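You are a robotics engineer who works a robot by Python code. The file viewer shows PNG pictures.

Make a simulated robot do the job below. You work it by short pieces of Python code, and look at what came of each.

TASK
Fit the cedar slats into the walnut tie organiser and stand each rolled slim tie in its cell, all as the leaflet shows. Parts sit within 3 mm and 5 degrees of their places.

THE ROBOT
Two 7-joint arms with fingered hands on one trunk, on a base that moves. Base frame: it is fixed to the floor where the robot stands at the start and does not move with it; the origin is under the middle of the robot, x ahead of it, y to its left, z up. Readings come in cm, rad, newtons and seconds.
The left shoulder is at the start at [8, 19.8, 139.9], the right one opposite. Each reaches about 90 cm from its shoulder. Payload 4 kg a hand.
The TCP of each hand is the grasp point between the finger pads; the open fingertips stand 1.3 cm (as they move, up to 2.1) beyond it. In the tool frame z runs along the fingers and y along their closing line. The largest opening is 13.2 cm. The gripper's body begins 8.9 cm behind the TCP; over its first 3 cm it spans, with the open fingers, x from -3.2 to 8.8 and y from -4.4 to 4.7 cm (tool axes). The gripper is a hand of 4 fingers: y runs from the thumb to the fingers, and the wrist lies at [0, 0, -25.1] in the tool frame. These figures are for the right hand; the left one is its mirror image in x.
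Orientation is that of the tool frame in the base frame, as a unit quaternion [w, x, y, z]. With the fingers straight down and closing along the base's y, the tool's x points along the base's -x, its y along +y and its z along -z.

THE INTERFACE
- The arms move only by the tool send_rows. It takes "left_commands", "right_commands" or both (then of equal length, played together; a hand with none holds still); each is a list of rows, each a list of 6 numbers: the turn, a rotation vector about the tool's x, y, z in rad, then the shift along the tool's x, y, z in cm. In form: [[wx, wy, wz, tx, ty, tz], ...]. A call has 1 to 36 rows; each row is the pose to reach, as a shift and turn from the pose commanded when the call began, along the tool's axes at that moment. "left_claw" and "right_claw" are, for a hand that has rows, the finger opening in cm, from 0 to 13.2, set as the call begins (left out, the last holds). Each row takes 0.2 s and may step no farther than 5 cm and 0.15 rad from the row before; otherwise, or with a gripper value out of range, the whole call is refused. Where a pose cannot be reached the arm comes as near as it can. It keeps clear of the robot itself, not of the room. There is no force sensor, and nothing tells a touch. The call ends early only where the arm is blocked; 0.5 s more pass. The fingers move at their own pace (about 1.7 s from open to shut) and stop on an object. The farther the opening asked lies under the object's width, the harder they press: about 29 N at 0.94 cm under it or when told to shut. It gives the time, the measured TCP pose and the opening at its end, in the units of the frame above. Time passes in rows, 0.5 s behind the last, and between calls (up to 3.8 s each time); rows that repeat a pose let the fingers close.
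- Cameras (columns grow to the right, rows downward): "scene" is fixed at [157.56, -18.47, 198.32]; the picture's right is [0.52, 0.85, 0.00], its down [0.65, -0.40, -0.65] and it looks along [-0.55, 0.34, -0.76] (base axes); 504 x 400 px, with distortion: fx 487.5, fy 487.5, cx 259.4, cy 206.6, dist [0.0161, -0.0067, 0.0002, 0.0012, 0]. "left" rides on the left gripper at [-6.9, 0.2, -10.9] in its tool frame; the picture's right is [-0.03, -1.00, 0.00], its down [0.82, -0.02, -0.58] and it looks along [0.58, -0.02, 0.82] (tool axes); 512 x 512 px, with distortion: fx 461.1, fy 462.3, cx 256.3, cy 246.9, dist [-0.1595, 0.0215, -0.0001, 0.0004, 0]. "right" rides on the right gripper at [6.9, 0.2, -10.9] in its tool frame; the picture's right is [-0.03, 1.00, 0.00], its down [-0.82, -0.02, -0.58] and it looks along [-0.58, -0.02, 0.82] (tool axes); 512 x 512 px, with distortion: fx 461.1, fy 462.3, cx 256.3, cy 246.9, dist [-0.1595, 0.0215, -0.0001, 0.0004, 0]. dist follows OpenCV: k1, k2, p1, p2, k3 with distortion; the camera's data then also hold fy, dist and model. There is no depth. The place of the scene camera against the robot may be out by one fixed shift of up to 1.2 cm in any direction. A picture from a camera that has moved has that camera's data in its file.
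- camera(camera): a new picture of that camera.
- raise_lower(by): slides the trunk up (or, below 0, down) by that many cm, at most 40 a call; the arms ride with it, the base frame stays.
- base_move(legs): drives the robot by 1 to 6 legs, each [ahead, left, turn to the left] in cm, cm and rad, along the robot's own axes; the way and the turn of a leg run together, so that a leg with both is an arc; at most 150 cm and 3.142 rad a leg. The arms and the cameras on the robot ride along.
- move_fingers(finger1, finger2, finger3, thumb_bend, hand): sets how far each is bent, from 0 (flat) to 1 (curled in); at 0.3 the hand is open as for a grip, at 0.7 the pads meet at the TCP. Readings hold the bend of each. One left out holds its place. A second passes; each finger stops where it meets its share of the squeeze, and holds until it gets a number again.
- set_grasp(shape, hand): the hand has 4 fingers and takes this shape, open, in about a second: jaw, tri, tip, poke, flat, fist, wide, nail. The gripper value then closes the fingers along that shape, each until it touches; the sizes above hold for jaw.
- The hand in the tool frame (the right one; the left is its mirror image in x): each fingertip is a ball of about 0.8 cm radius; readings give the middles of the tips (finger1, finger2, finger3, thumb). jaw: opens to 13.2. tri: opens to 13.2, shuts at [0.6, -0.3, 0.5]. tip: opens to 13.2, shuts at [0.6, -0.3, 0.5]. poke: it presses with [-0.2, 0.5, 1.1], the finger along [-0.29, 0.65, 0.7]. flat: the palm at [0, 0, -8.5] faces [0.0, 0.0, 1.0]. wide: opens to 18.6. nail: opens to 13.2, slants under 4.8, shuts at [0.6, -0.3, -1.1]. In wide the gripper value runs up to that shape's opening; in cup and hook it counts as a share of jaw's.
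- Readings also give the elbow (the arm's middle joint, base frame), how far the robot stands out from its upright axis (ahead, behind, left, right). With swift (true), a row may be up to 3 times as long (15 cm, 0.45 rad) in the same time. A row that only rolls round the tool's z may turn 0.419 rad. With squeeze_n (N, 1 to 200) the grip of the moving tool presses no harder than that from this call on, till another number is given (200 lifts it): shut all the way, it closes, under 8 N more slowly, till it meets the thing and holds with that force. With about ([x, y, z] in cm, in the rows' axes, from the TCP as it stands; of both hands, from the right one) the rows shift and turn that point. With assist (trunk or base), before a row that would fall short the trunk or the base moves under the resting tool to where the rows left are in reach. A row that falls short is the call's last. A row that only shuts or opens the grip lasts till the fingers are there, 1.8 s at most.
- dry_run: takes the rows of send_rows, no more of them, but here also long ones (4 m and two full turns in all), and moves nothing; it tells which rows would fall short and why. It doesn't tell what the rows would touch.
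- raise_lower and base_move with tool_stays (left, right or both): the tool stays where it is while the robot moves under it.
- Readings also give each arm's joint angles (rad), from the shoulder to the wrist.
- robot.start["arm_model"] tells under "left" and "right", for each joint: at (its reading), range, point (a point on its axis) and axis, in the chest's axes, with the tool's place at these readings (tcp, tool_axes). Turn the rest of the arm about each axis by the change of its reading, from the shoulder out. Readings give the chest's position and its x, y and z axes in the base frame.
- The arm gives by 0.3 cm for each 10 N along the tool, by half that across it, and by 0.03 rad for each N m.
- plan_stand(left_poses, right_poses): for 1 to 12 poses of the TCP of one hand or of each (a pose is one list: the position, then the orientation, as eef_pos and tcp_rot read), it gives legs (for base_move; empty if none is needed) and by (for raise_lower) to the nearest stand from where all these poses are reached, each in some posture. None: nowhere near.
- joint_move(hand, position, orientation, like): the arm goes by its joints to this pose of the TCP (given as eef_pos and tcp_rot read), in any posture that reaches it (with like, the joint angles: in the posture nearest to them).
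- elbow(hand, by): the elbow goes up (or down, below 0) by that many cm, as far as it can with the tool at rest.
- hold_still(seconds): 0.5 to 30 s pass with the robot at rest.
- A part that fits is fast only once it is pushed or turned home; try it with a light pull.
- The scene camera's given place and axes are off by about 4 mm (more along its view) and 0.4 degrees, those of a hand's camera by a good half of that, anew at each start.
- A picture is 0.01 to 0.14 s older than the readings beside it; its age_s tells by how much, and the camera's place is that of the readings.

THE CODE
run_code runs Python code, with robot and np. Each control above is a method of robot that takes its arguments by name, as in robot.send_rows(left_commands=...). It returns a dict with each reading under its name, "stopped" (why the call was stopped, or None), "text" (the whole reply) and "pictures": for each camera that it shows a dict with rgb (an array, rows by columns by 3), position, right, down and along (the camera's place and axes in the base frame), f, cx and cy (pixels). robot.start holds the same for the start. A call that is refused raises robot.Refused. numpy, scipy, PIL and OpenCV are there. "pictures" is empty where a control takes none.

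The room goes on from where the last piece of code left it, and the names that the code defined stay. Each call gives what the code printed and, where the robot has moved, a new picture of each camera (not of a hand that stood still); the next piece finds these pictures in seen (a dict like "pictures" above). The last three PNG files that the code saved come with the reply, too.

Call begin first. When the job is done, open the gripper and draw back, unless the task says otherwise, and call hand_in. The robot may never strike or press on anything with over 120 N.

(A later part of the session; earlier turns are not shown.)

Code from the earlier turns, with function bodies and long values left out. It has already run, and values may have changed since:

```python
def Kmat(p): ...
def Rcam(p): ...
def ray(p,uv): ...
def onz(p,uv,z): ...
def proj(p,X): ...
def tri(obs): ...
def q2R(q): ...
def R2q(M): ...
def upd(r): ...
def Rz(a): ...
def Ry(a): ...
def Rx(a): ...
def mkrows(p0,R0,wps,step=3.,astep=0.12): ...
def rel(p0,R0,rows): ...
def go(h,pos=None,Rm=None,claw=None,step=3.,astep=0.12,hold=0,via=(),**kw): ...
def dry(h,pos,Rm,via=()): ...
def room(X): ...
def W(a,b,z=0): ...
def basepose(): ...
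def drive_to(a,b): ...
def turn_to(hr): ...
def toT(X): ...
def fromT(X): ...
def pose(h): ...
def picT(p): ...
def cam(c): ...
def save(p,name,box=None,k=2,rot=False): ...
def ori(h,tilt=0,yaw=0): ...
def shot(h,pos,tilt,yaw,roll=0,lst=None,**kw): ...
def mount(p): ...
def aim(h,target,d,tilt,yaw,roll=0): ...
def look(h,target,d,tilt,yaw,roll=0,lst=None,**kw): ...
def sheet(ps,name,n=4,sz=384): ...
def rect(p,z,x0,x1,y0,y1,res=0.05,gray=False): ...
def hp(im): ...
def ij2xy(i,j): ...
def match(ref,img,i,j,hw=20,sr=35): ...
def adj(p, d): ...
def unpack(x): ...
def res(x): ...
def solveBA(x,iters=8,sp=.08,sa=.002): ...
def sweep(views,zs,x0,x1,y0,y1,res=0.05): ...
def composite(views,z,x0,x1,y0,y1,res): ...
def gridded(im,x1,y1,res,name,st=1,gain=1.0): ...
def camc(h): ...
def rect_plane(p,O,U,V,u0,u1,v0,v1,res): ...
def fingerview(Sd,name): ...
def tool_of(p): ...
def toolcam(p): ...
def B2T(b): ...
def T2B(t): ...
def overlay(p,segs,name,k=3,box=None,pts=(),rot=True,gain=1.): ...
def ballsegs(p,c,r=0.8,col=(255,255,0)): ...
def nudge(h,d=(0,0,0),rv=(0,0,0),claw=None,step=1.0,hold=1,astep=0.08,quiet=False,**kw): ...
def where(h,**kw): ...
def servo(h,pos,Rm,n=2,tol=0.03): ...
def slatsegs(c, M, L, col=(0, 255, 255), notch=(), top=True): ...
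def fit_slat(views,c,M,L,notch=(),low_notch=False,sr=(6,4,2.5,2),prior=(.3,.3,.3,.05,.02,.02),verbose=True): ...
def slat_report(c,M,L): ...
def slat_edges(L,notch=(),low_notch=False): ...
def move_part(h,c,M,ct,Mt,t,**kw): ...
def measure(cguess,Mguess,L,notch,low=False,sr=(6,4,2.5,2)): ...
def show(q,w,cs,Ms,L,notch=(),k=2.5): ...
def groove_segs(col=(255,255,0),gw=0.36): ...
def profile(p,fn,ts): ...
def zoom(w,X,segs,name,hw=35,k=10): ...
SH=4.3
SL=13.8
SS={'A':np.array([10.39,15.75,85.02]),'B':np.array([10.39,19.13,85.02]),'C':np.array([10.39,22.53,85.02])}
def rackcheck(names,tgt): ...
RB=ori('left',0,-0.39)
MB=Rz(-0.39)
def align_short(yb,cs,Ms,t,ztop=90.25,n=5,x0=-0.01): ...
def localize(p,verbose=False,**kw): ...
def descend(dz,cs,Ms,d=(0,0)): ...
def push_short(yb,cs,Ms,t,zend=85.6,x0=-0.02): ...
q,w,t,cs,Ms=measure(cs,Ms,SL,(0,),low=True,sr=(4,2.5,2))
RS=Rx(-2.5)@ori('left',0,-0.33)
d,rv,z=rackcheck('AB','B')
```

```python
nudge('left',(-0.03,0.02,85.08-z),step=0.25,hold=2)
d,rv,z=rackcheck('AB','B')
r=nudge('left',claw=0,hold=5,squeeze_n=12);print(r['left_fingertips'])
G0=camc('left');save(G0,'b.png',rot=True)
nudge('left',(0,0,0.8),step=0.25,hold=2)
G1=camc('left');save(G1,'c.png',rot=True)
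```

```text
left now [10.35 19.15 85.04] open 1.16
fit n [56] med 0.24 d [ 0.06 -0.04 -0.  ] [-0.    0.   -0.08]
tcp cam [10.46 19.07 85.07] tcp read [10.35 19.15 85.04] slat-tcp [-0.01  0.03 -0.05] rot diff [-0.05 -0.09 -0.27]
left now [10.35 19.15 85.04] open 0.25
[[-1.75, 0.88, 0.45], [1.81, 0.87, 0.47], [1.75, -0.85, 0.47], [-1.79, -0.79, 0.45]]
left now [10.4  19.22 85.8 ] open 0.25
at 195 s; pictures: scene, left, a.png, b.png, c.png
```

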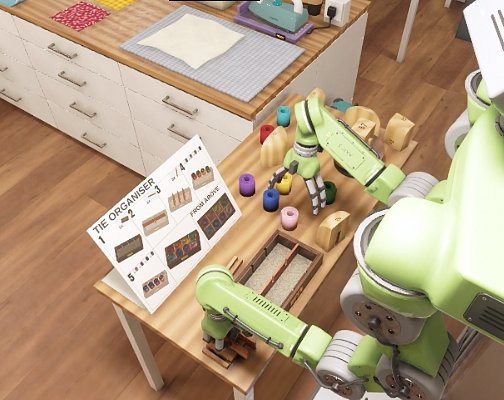

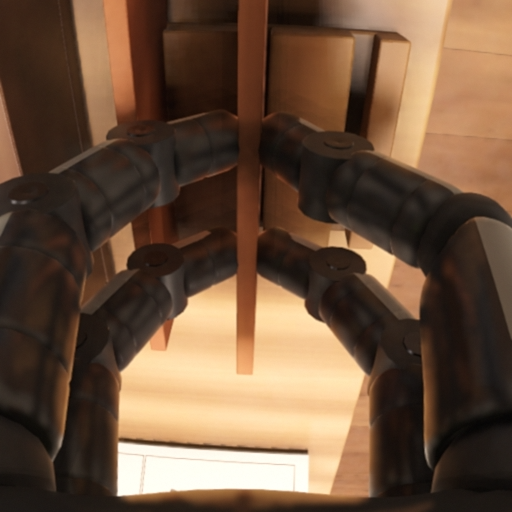

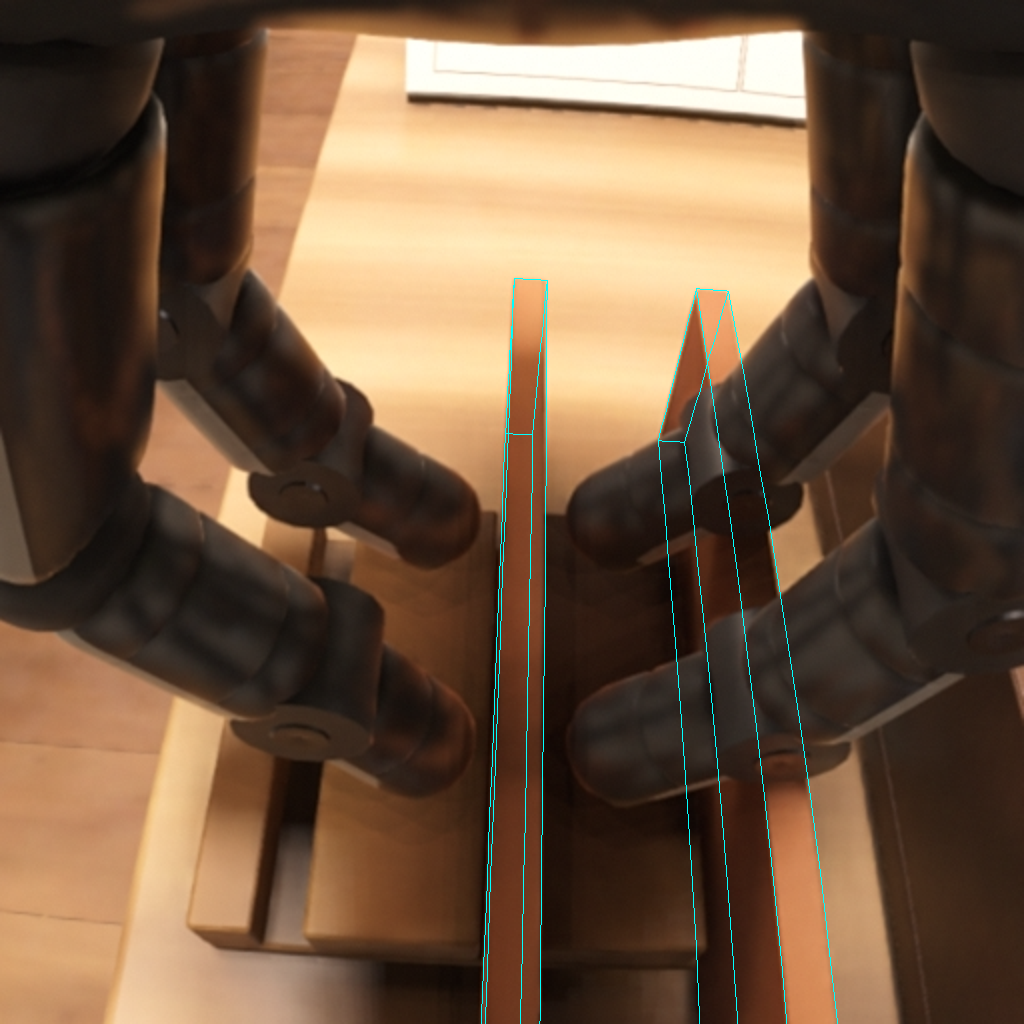

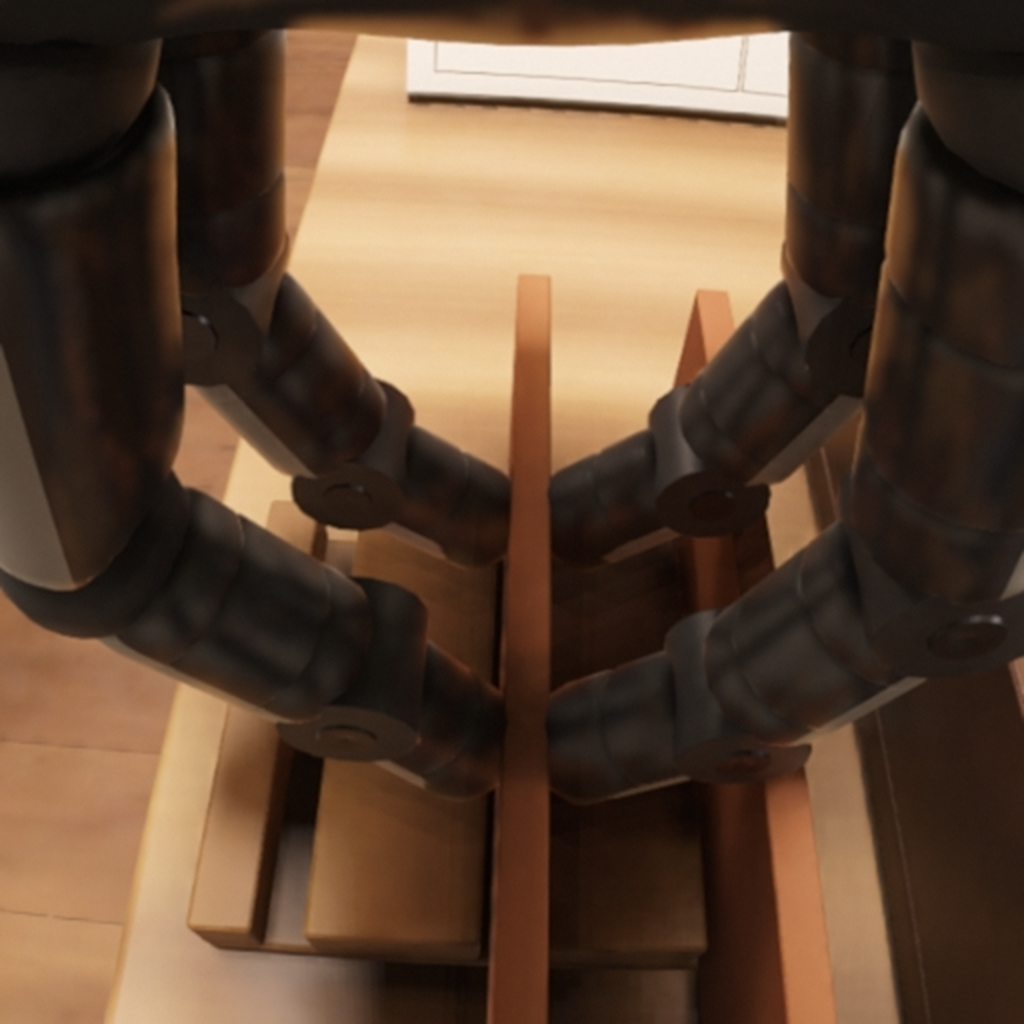

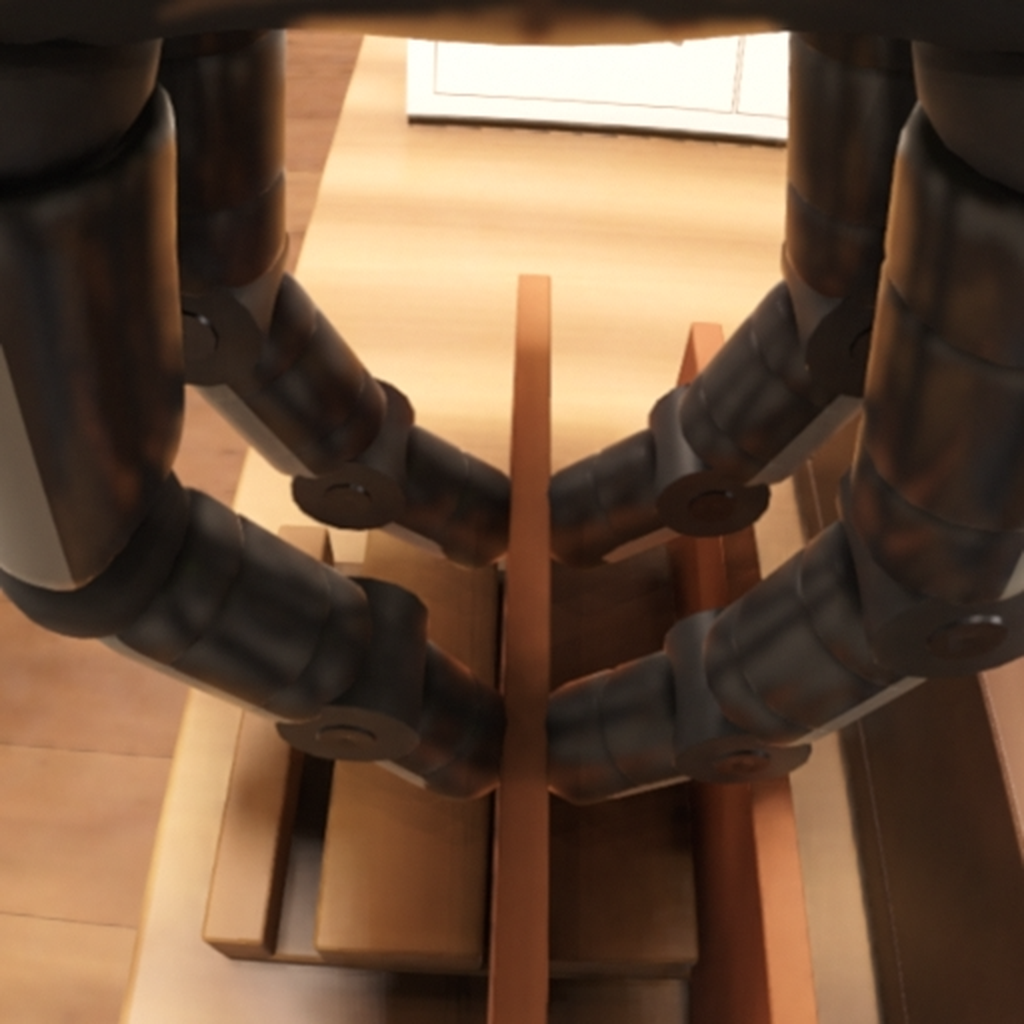

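```python
nudge('left',(0,0,1.2),step=0.4,hold=0)
nudge('left',(0,0,4.6),step=1.2,hold=1)
r=go('left',B2T([0,0,91.3]),RB,step=2,hold=2)
q,t,M=where('left')
q,w,t,cs,Ms=measure(t+[0.0,0,-0.03],MB,SL,(0,),low=True)
q,w,t,cs,Ms=align_short(0,cs,Ms,t,ztop=90.15);show(q,w,cs,Ms,SL,k=2)
```

```text
left now [10.35 19.21 86.89] open 0.25
left now [10.6  19.29 91.56] open 0.25
left at [ 9.75 -2.43 91.47] err [-0.27 -0.35  0.17] ang 0.4 open 0.25
fit n [45, 87] med 0.31 d [ 0.02 -0.04  0.02] [ 1.39  0.06 -0.57]
  end -1 top [-7.14 -0.28 91.54] bottom [-7.14 -0.17 87.24]
  end 1 top [ 6.66 -0.41 91.53] bottom [ 6.66 -0.31 87.23]
fit n [36, 89] med 0.31 d [ 0.01  0.15 -0.06] [0.59 0.45 0.58]
  end -1 top [-6.9   0.04 90.15] bottom [-6.94  0.12 85.85]
  end 1 top [ 6.9   0.18 90.04] bottom [ 6.86  0.26 85.74]
fit n [42, 90] med 0.33 d [-0.01  0.07 -0.03] [-1.01 -0.05 -0.41]
  end -1 top [-6.92  0.1  90.12] bottom [-6.93  0.08 85.82]
  end 1 top [ 6.88  0.05 90.1 ] bottom [ 6.87  0.02 85.8 ]
fit n [47, 91] med 0.31 d [-0.06  0.03 -0.  ] [-0.13 -0.14 -0.18]
  end -1 top [-6.97  0.09 90.13] bottom [-6.96  0.07 85.83]
  end 1 top [ 6.83  0.03 90.14] bottom [ 6.84  0.01 85.84]
fit n [41, 90] med 0.33 d [ 0.08 -0.06  0.07] [ 0.51 -0.23 -0.08]
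  end -1 top [-6.85 -0.02 90.18] bottom [-6.83  0.   85.88]
  end 1 top [ 6.95 -0.06 90.25] bottom [ 6.97 -0.03 85.95]
fit n [43, 88] med 0.3 d [-0.04 -0.05 -0.06] [-0.37  0.03  0.18]
  end -1 top [-6.93 -0.07 90.1 ] bottom [-6.93 -0.08 85.8 ]
  end 1 top [ 6.87 -0.06 90.11] bottom [ 6.87 -0.07 85.81]
at 204 s; pictures: scene, left, a.png, b.png
```

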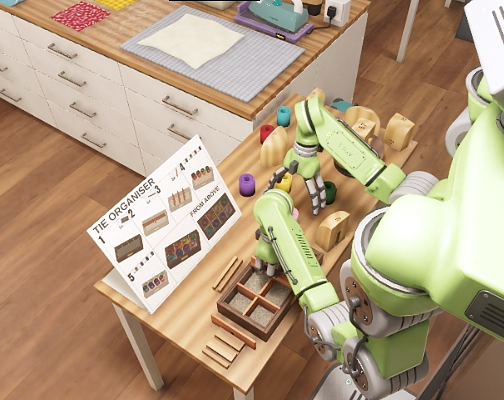

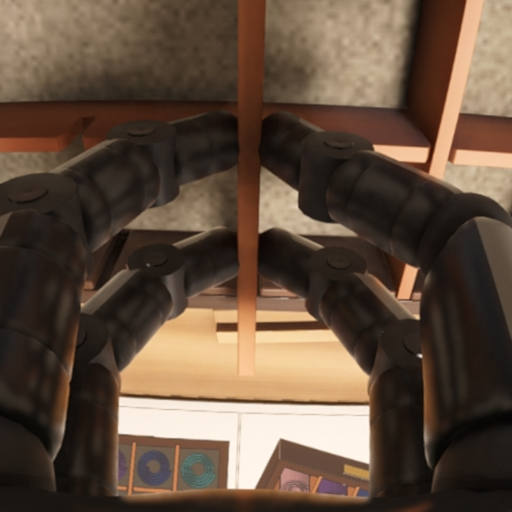

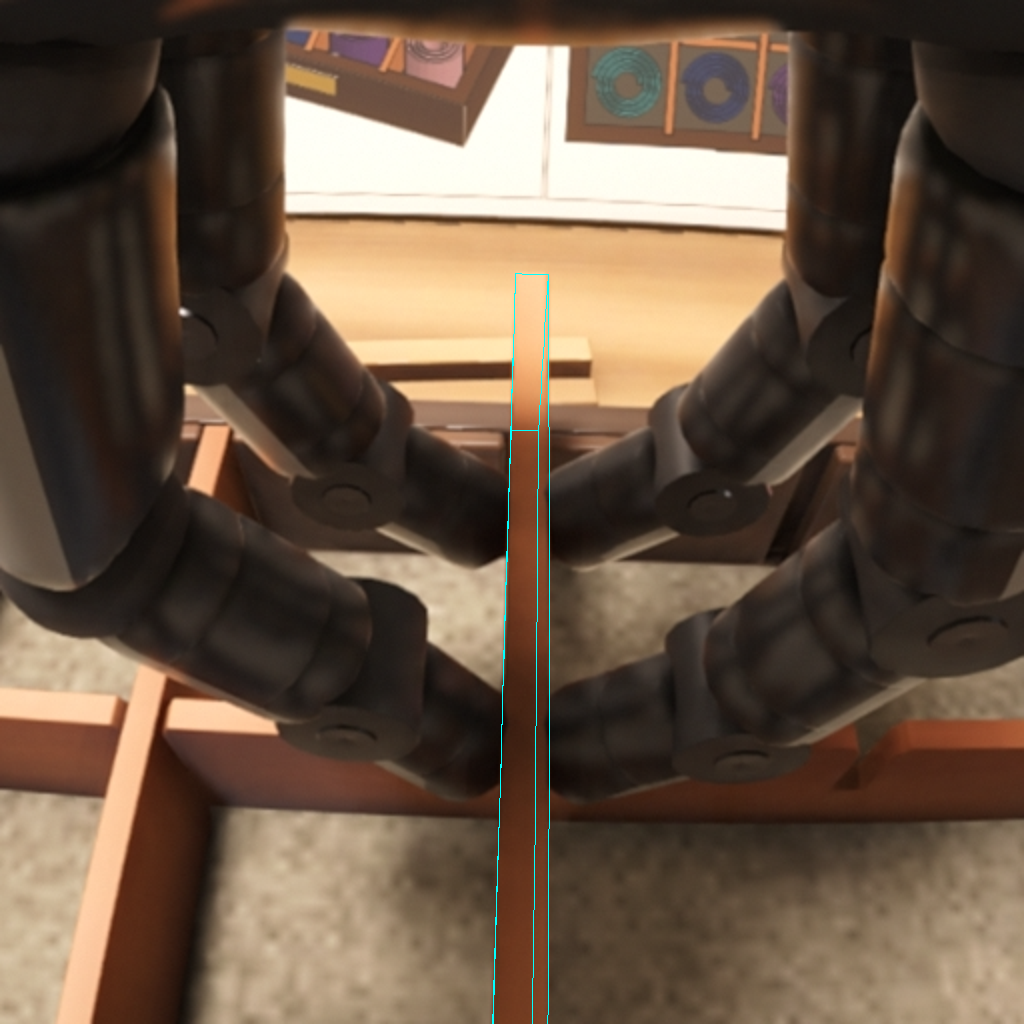

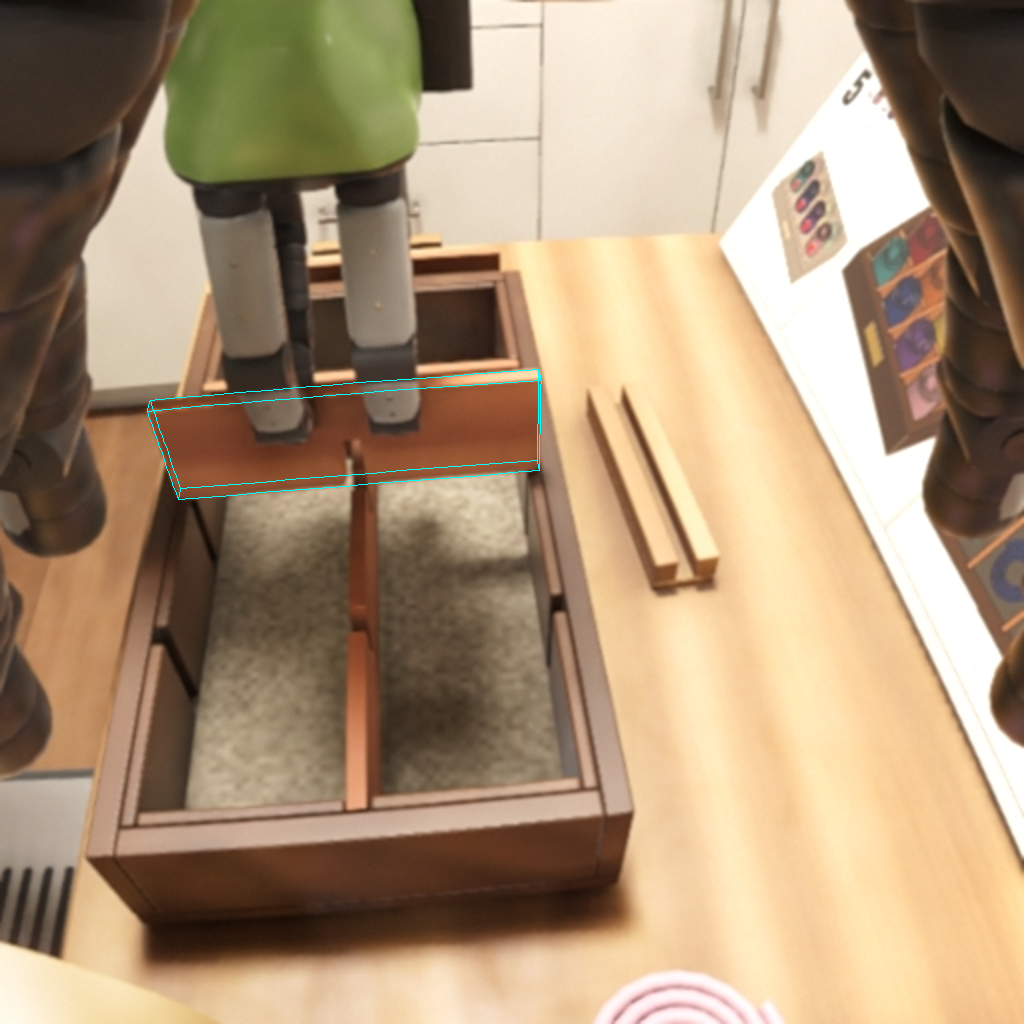

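```python
print(cs[2]-t[2])
q,w,t,cs,Ms=descend(0.4,cs,Ms,d=(0.02,0.05))
b=T2B(cs+Ms@[0,0,-SH])
if abs(b[1])>0.08 or abs(b[0])>0.08: q,w,t,cs,Ms=descend(0.0,cs,Ms,d=(-0.7*b[0],-0.7*b[1]))
q,w,t,cs,Ms=descend(0.45,cs,Ms);show(q,w,cs,Ms,SL,k=2)
```

```text
0.03136873090728898
fit n [43, 89] med 0.24 d [-0.02 -0.02 -0.02] [ 0.65 -0.25  0.05]
  end -1 top [-6.94 -0.04 89.65] bottom [-6.91 -0.   85.35]
  end 1 top [ 6.86 -0.02 89.72] bottom [ 6.89  0.02 85.42]
 tcp [-0.05  0.   89.67] slat-tcp z 0.02 open 0.31
fit n [36, 91] med 0.33 d [0.01 0.01 0.06] [-0.59 -0.06 -0.07]
  end -1 top [-6.92 -0.02 89.26] bottom [-6.89 -0.02 84.96]
  end 1 top [ 6.88 -0.01 89.35] bottom [ 6.91 -0.02 85.05]
 tcp [-0.04  0.02 89.28] slat-tcp z 0.03 open 0.31
at 207 s; pictures: scene, left, a.png, b.png
```

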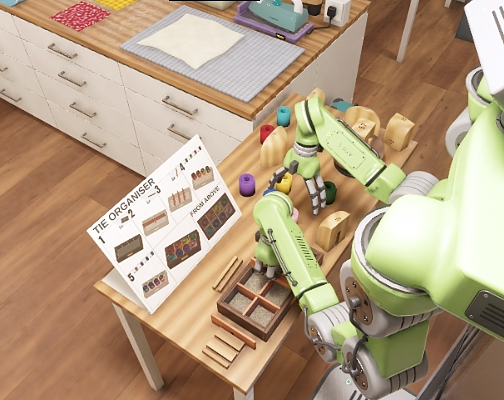

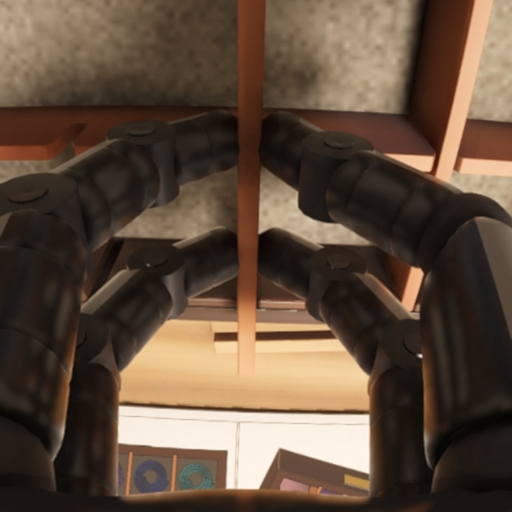

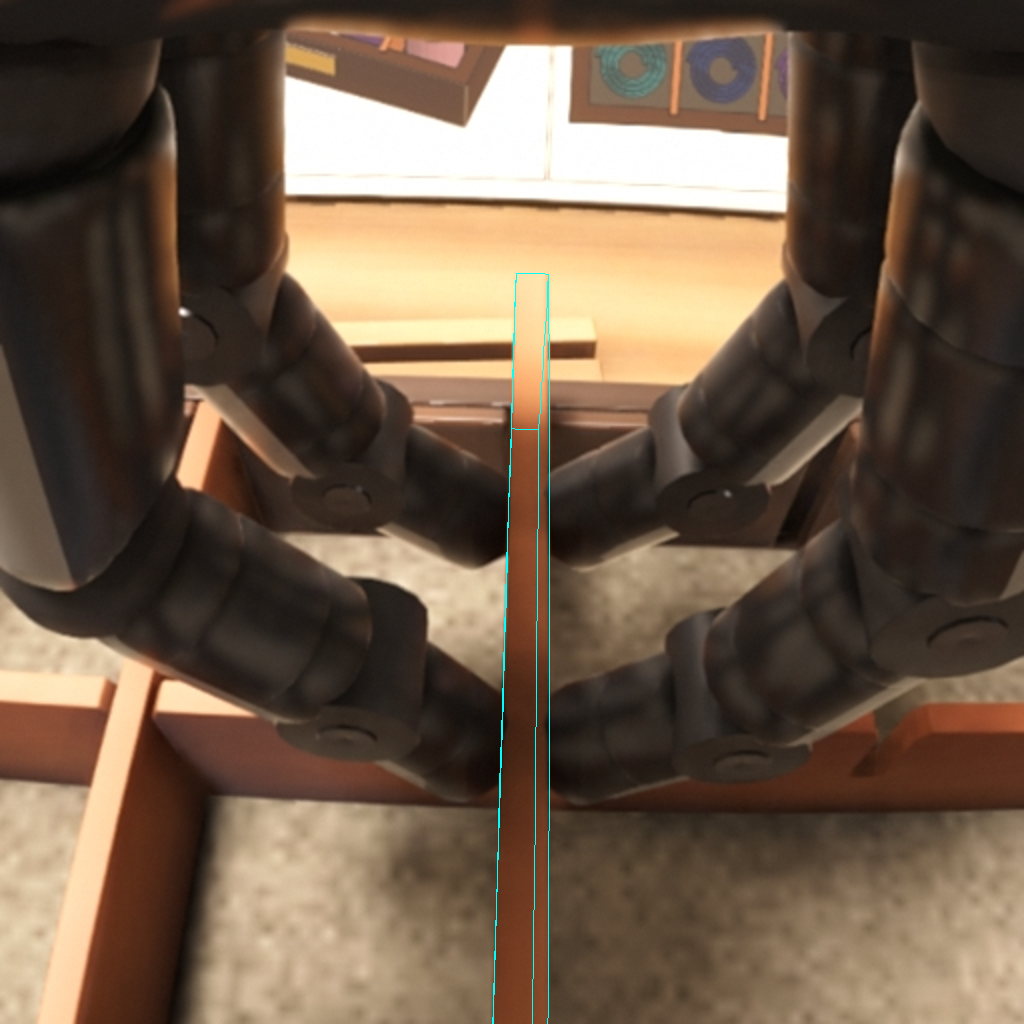

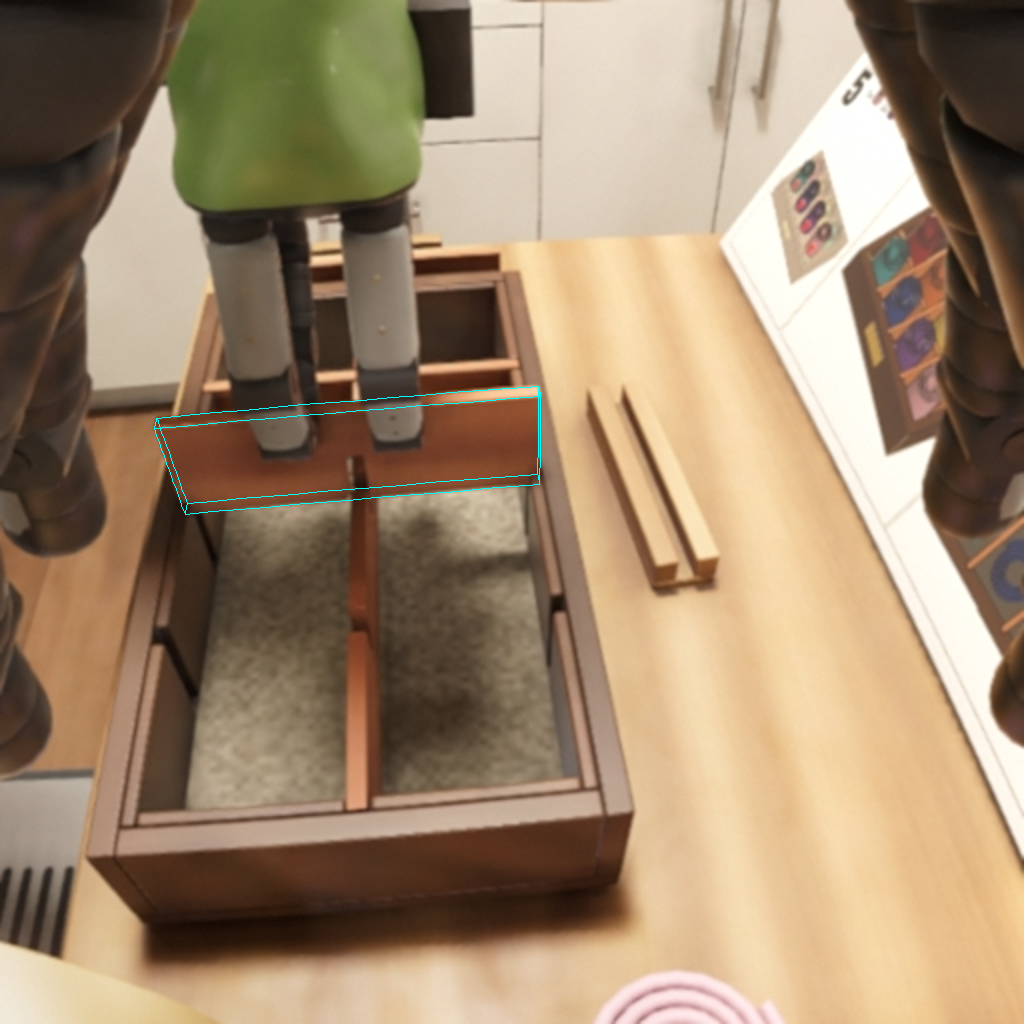

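```python
q,w,t,cs,Ms=push_short(0,cs,Ms,t);show(q,w,cs,Ms,SL,k=2)
```

```text
fit n [45, 83] med 0.24 d [0.03 0.02 0.01] [0.41 0.11 0.11]
  end -1 top [-6.9   0.   88.58] bottom [-6.88  0.02 84.28]
  end 1 top [ 6.9   0.03 88.64] bottom [ 6.92  0.05 84.34]
 tcp [-0.05  0.05 88.61] slat-tcp z 0.01 open 0.31
fit n [50, 84] med 0.31 d [-0.01 -0.04 -0.03] [-0.34 -0.01 -0.01]
  end -1 top [-6.93 -0.05 87.85] bottom [-6.91 -0.05 83.55]
  end 1 top [ 6.87 -0.02 87.91] bottom [ 6.89 -0.02 83.61]
 tcp [-0.09 -0.   87.87] slat-tcp z 0.01 open 0.31
fit n [50, 82] med 0.29 d [ 0.01 -0.03 -0.05] [ 0.07  0.16 -0.03]
  end -1 top [-6.92 -0.05 87.12] bottom [-6.91 -0.05 82.82]
  end 1 top [ 6.88 -0.03 87.15] bottom [ 6.89 -0.03 82.85]
 tcp [-0.05 -0.01 87.12] slat-tcp z 0.02 open 0.31
fit n [49, 83] med 0.29 d [0.   0.05 0.03] [ 0.01  0.05 -0.  ]
  end -1 top [-6.92  0.02 86.46] bottom [-6.92  0.02 82.16]
  end 1 top [ 6.88  0.04 86.47] bottom [ 6.88  0.04 82.17]
 tcp [-0.06  0.07 86.43] slat-tcp z 0.03 open 0.31
fit n [45, 85] med 0.24 d [0.04 0.01 0.02] [ 0.15 -0.15 -0.04]
  end -1 top [-6.88  0.02 85.76] bottom [-6.86  0.03 81.46]
  end 1 top [ 6.92  0.03 85.81] bottom [ 6.94  0.04 81.51]
 tcp [ 0.02  0.05 85.8 ] slat-tcp z -0.02 open 0.31
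fit n [47, 80] med 0.29 d [0.03 0.03 0.03] [-0.1   0.23 -0.06]
  end -1 top [-6.87  0.03 85.63] bottom [-6.87  0.04 81.33]
  end 1 top [ 6.93  0.03 85.62] bottom [ 6.93  0.04 81.32]
 tcp [-0.01  0.06 85.64] slat-tcp z -0.01 open 0.31
at 214 s; pictures: scene, left, a.png, b.png
```

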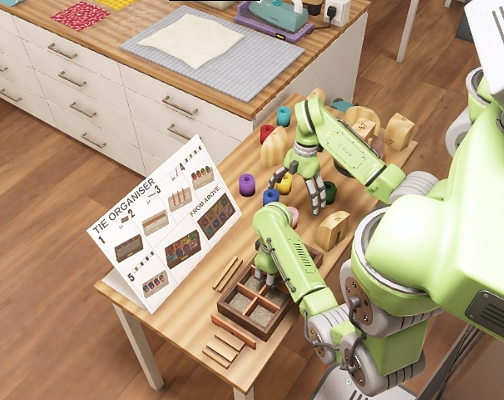

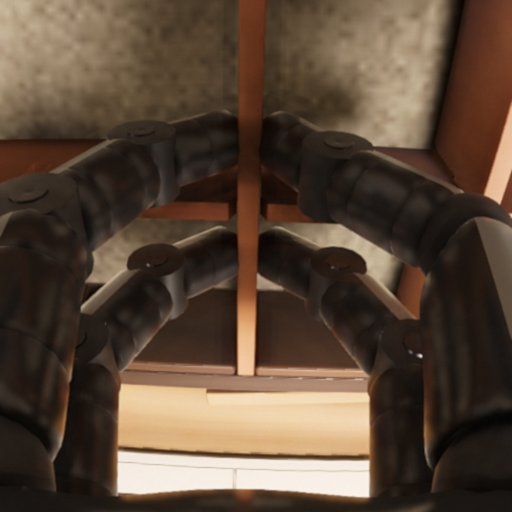

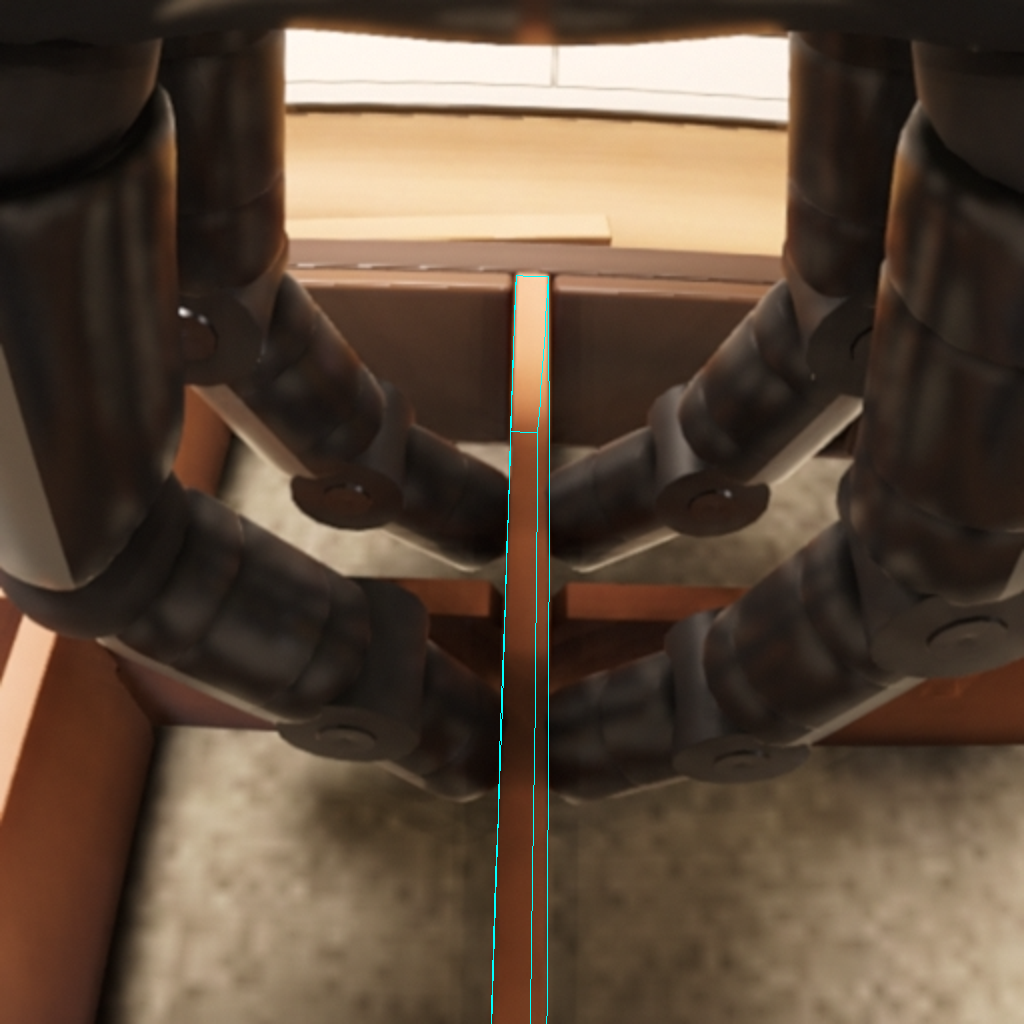

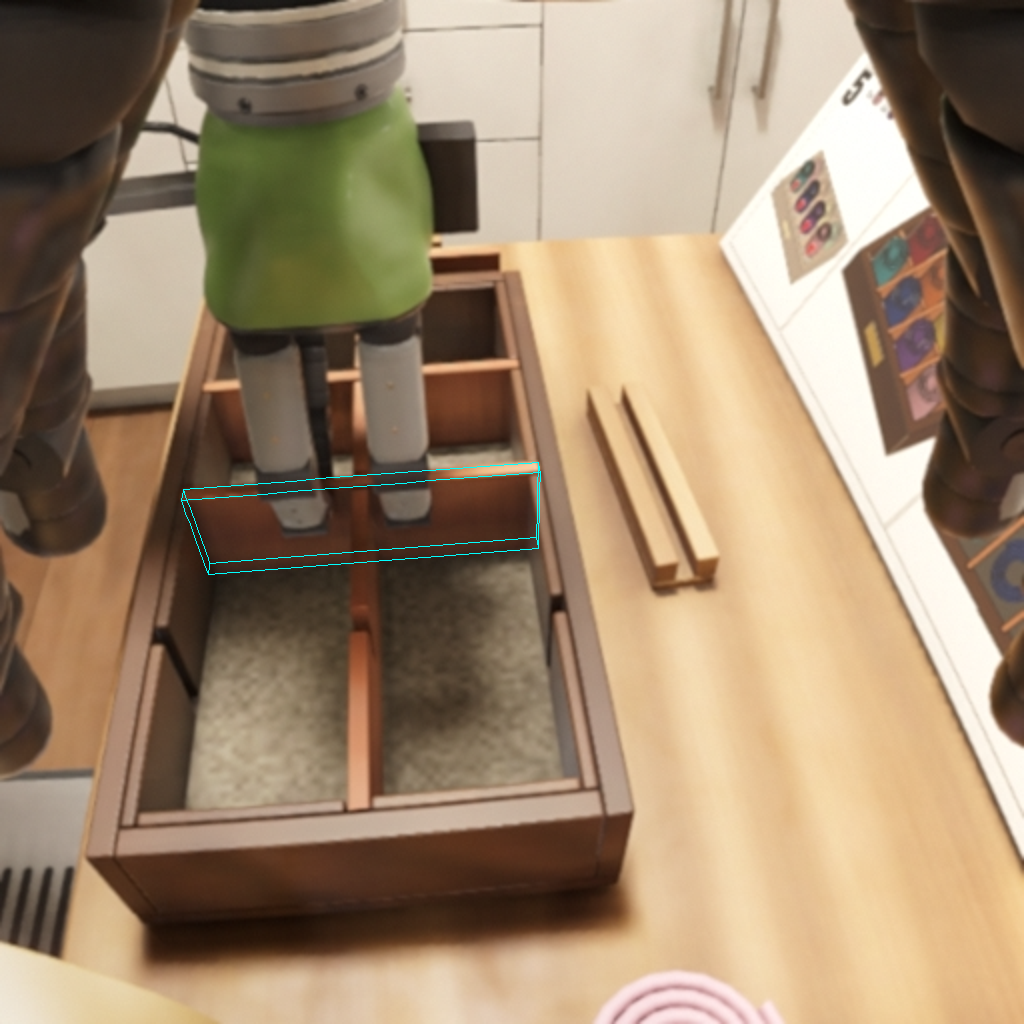

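```python
nudge('left',claw=1.2,hold=4)
nudge('left',(0,0,4.5),step=1.2,hold=1)
q,w,t,cs,Ms=measure(cs,Ms,SL,(0,),low=True,sr=(4,2.5,2))
RS=Rx(-6)@ori('left',0,-0.33)
r=go('left',SS['A']+[0,0,2.5],RS,via=[(SS['A']+[0,0,5],RS)],hold=2)
d,rv,z=rackcheck('A','A')
nudge('left',(d[0],d[1]+0.05,85.6-z),rv*0.7,step=0.6,hold=2)
d,rv,z=rackcheck('A','A')
w=localize(camc('right'));save(w,'b.png',box=(250,280,450,440),k=5,rot=True)
```

```text
left now [10.05 -2.01 85.49] open 1.22
left now [10.03 -2.01 90.02] open 1.22
fit n [55, 102] med 0.38 d [-0.01 -0.01 -0.01] [-0.33 -0.04 -0.04]
  end -1 top [-6.89  0.03 85.61] bottom [-6.88  0.01 81.31]
  end 1 top [ 6.91  0.02 85.61] bottom [ 6.92 -0.   81.31]
left at [10.3  15.8  87.48] err [-0.09  0.05 -0.04] ang 0.26 open 1.22
fit n [58] med 0.21 d [ 0.1  -0.08 -0.  ] [-0.    0.   -0.08]
tcp cam [10.38 15.66 87.66] tcp read [10.3  15.8  87.48] slat-tcp [ 0.11  0.01 -2.64] rot diff [-0.08  0.26 -0.01]
left now [10.31 15.89 85.46] open 1.22
fit n [54] med 0.23 d [ 0.06 -0.04 -0.  ] [-0.    0.   -0.08]
tcp cam [10.48 15.8  85.57] tcp read [10.31 15.89 85.46] slat-tcp [-0.04 -0.08 -0.55] rot diff [ 0.09 -0.15 -0.1 ]
at 220 s; pictures: scene, left, a.png, b.png
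```

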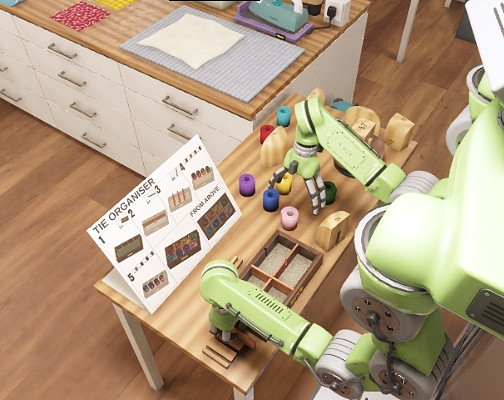

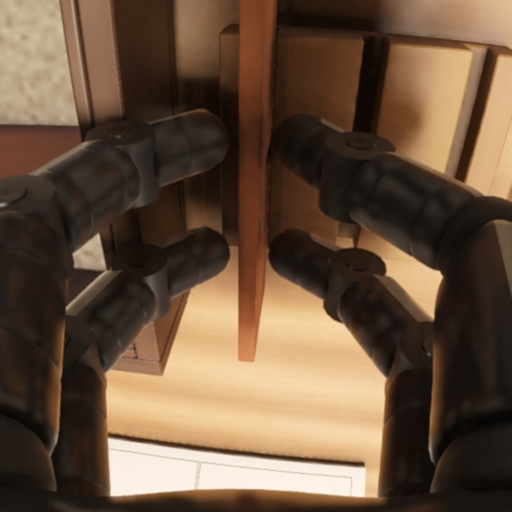

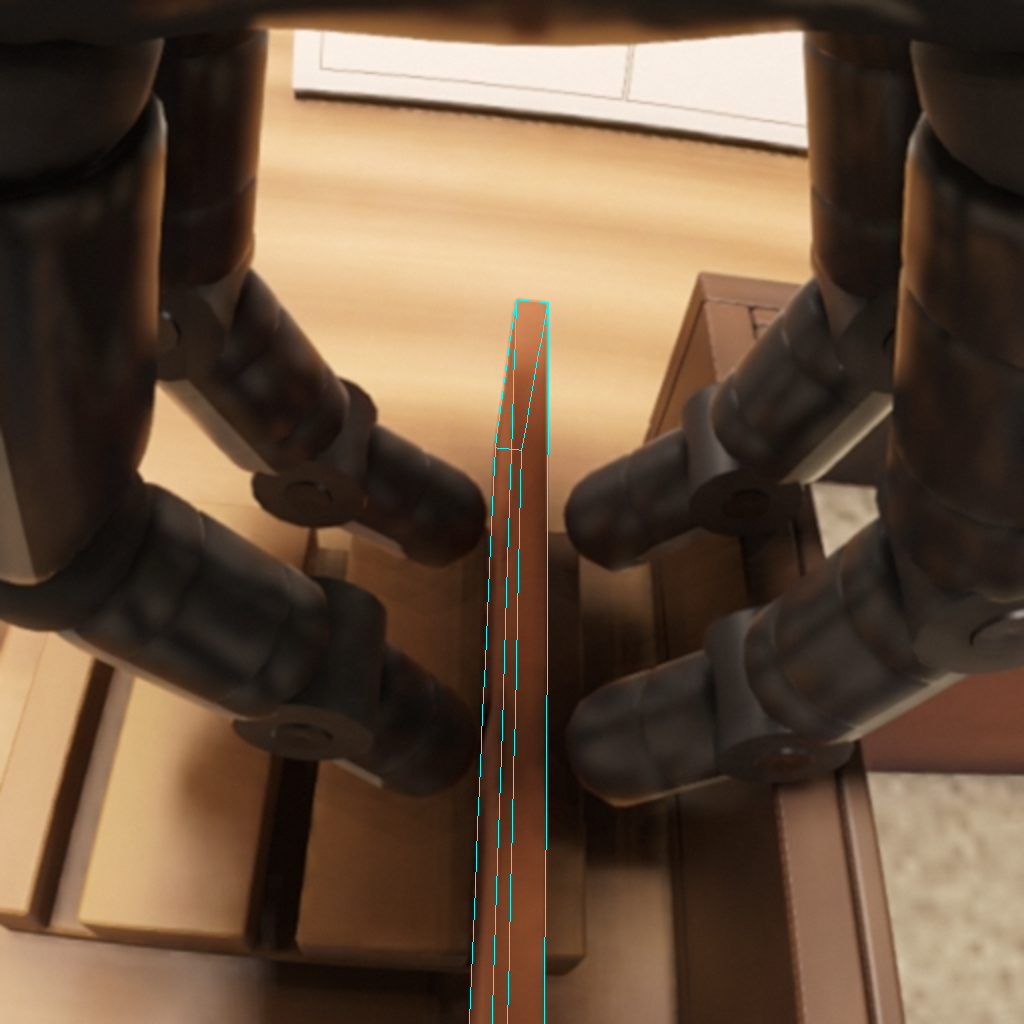

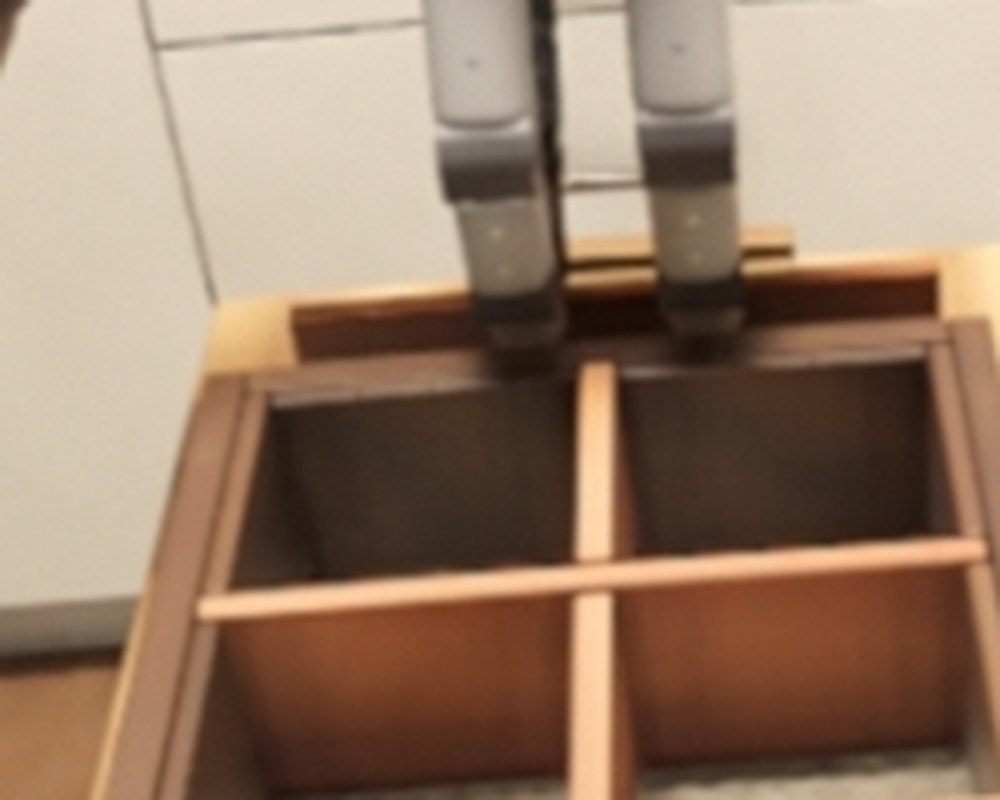

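```python
nudge('left',(0,0.15,-0.1),step=0.25,hold=1,quiet=True)
nudge('left',(0,0.2,85.1-z+0.1),step=0.15,hold=2)
d,rv,z=rackcheck('A','A')
r=nudge('left',claw=0,hold=5,squeeze_n=12);print(r['left_fingertips'])
G0=camc('left');save(G0,'b.png',rot=True)
nudge('left',(0,0.06,0.7),step=0.25,hold=2)
G1=camc('left');save(G1,'c.png',rot=True)
```

```text
left now [10.54 16.04 85.14] open 1.22
fit n [52] med 0.52 d [ 0.05 -0.   -0.  ] [-0.    0.   -0.28]
tcp cam [10.49 16.06 85.18] tcp read [10.54 16.04 85.14] slat-tcp [-0.05 -0.31 -0.16] rot diff [ 0.13 -0.13 -0.22]
left now [10.53 16.04 85.13] open 0.39
[[-1.78, 0.96, 0.41], [1.74, 0.89, 0.48], [1.83, -0.83, 0.45], [-1.82, -0.79, 0.38]]
left now [10.52 16.22 85.77] open 0.39
at 225 s; pictures: scene, left, a.png, b.png, c.png
```

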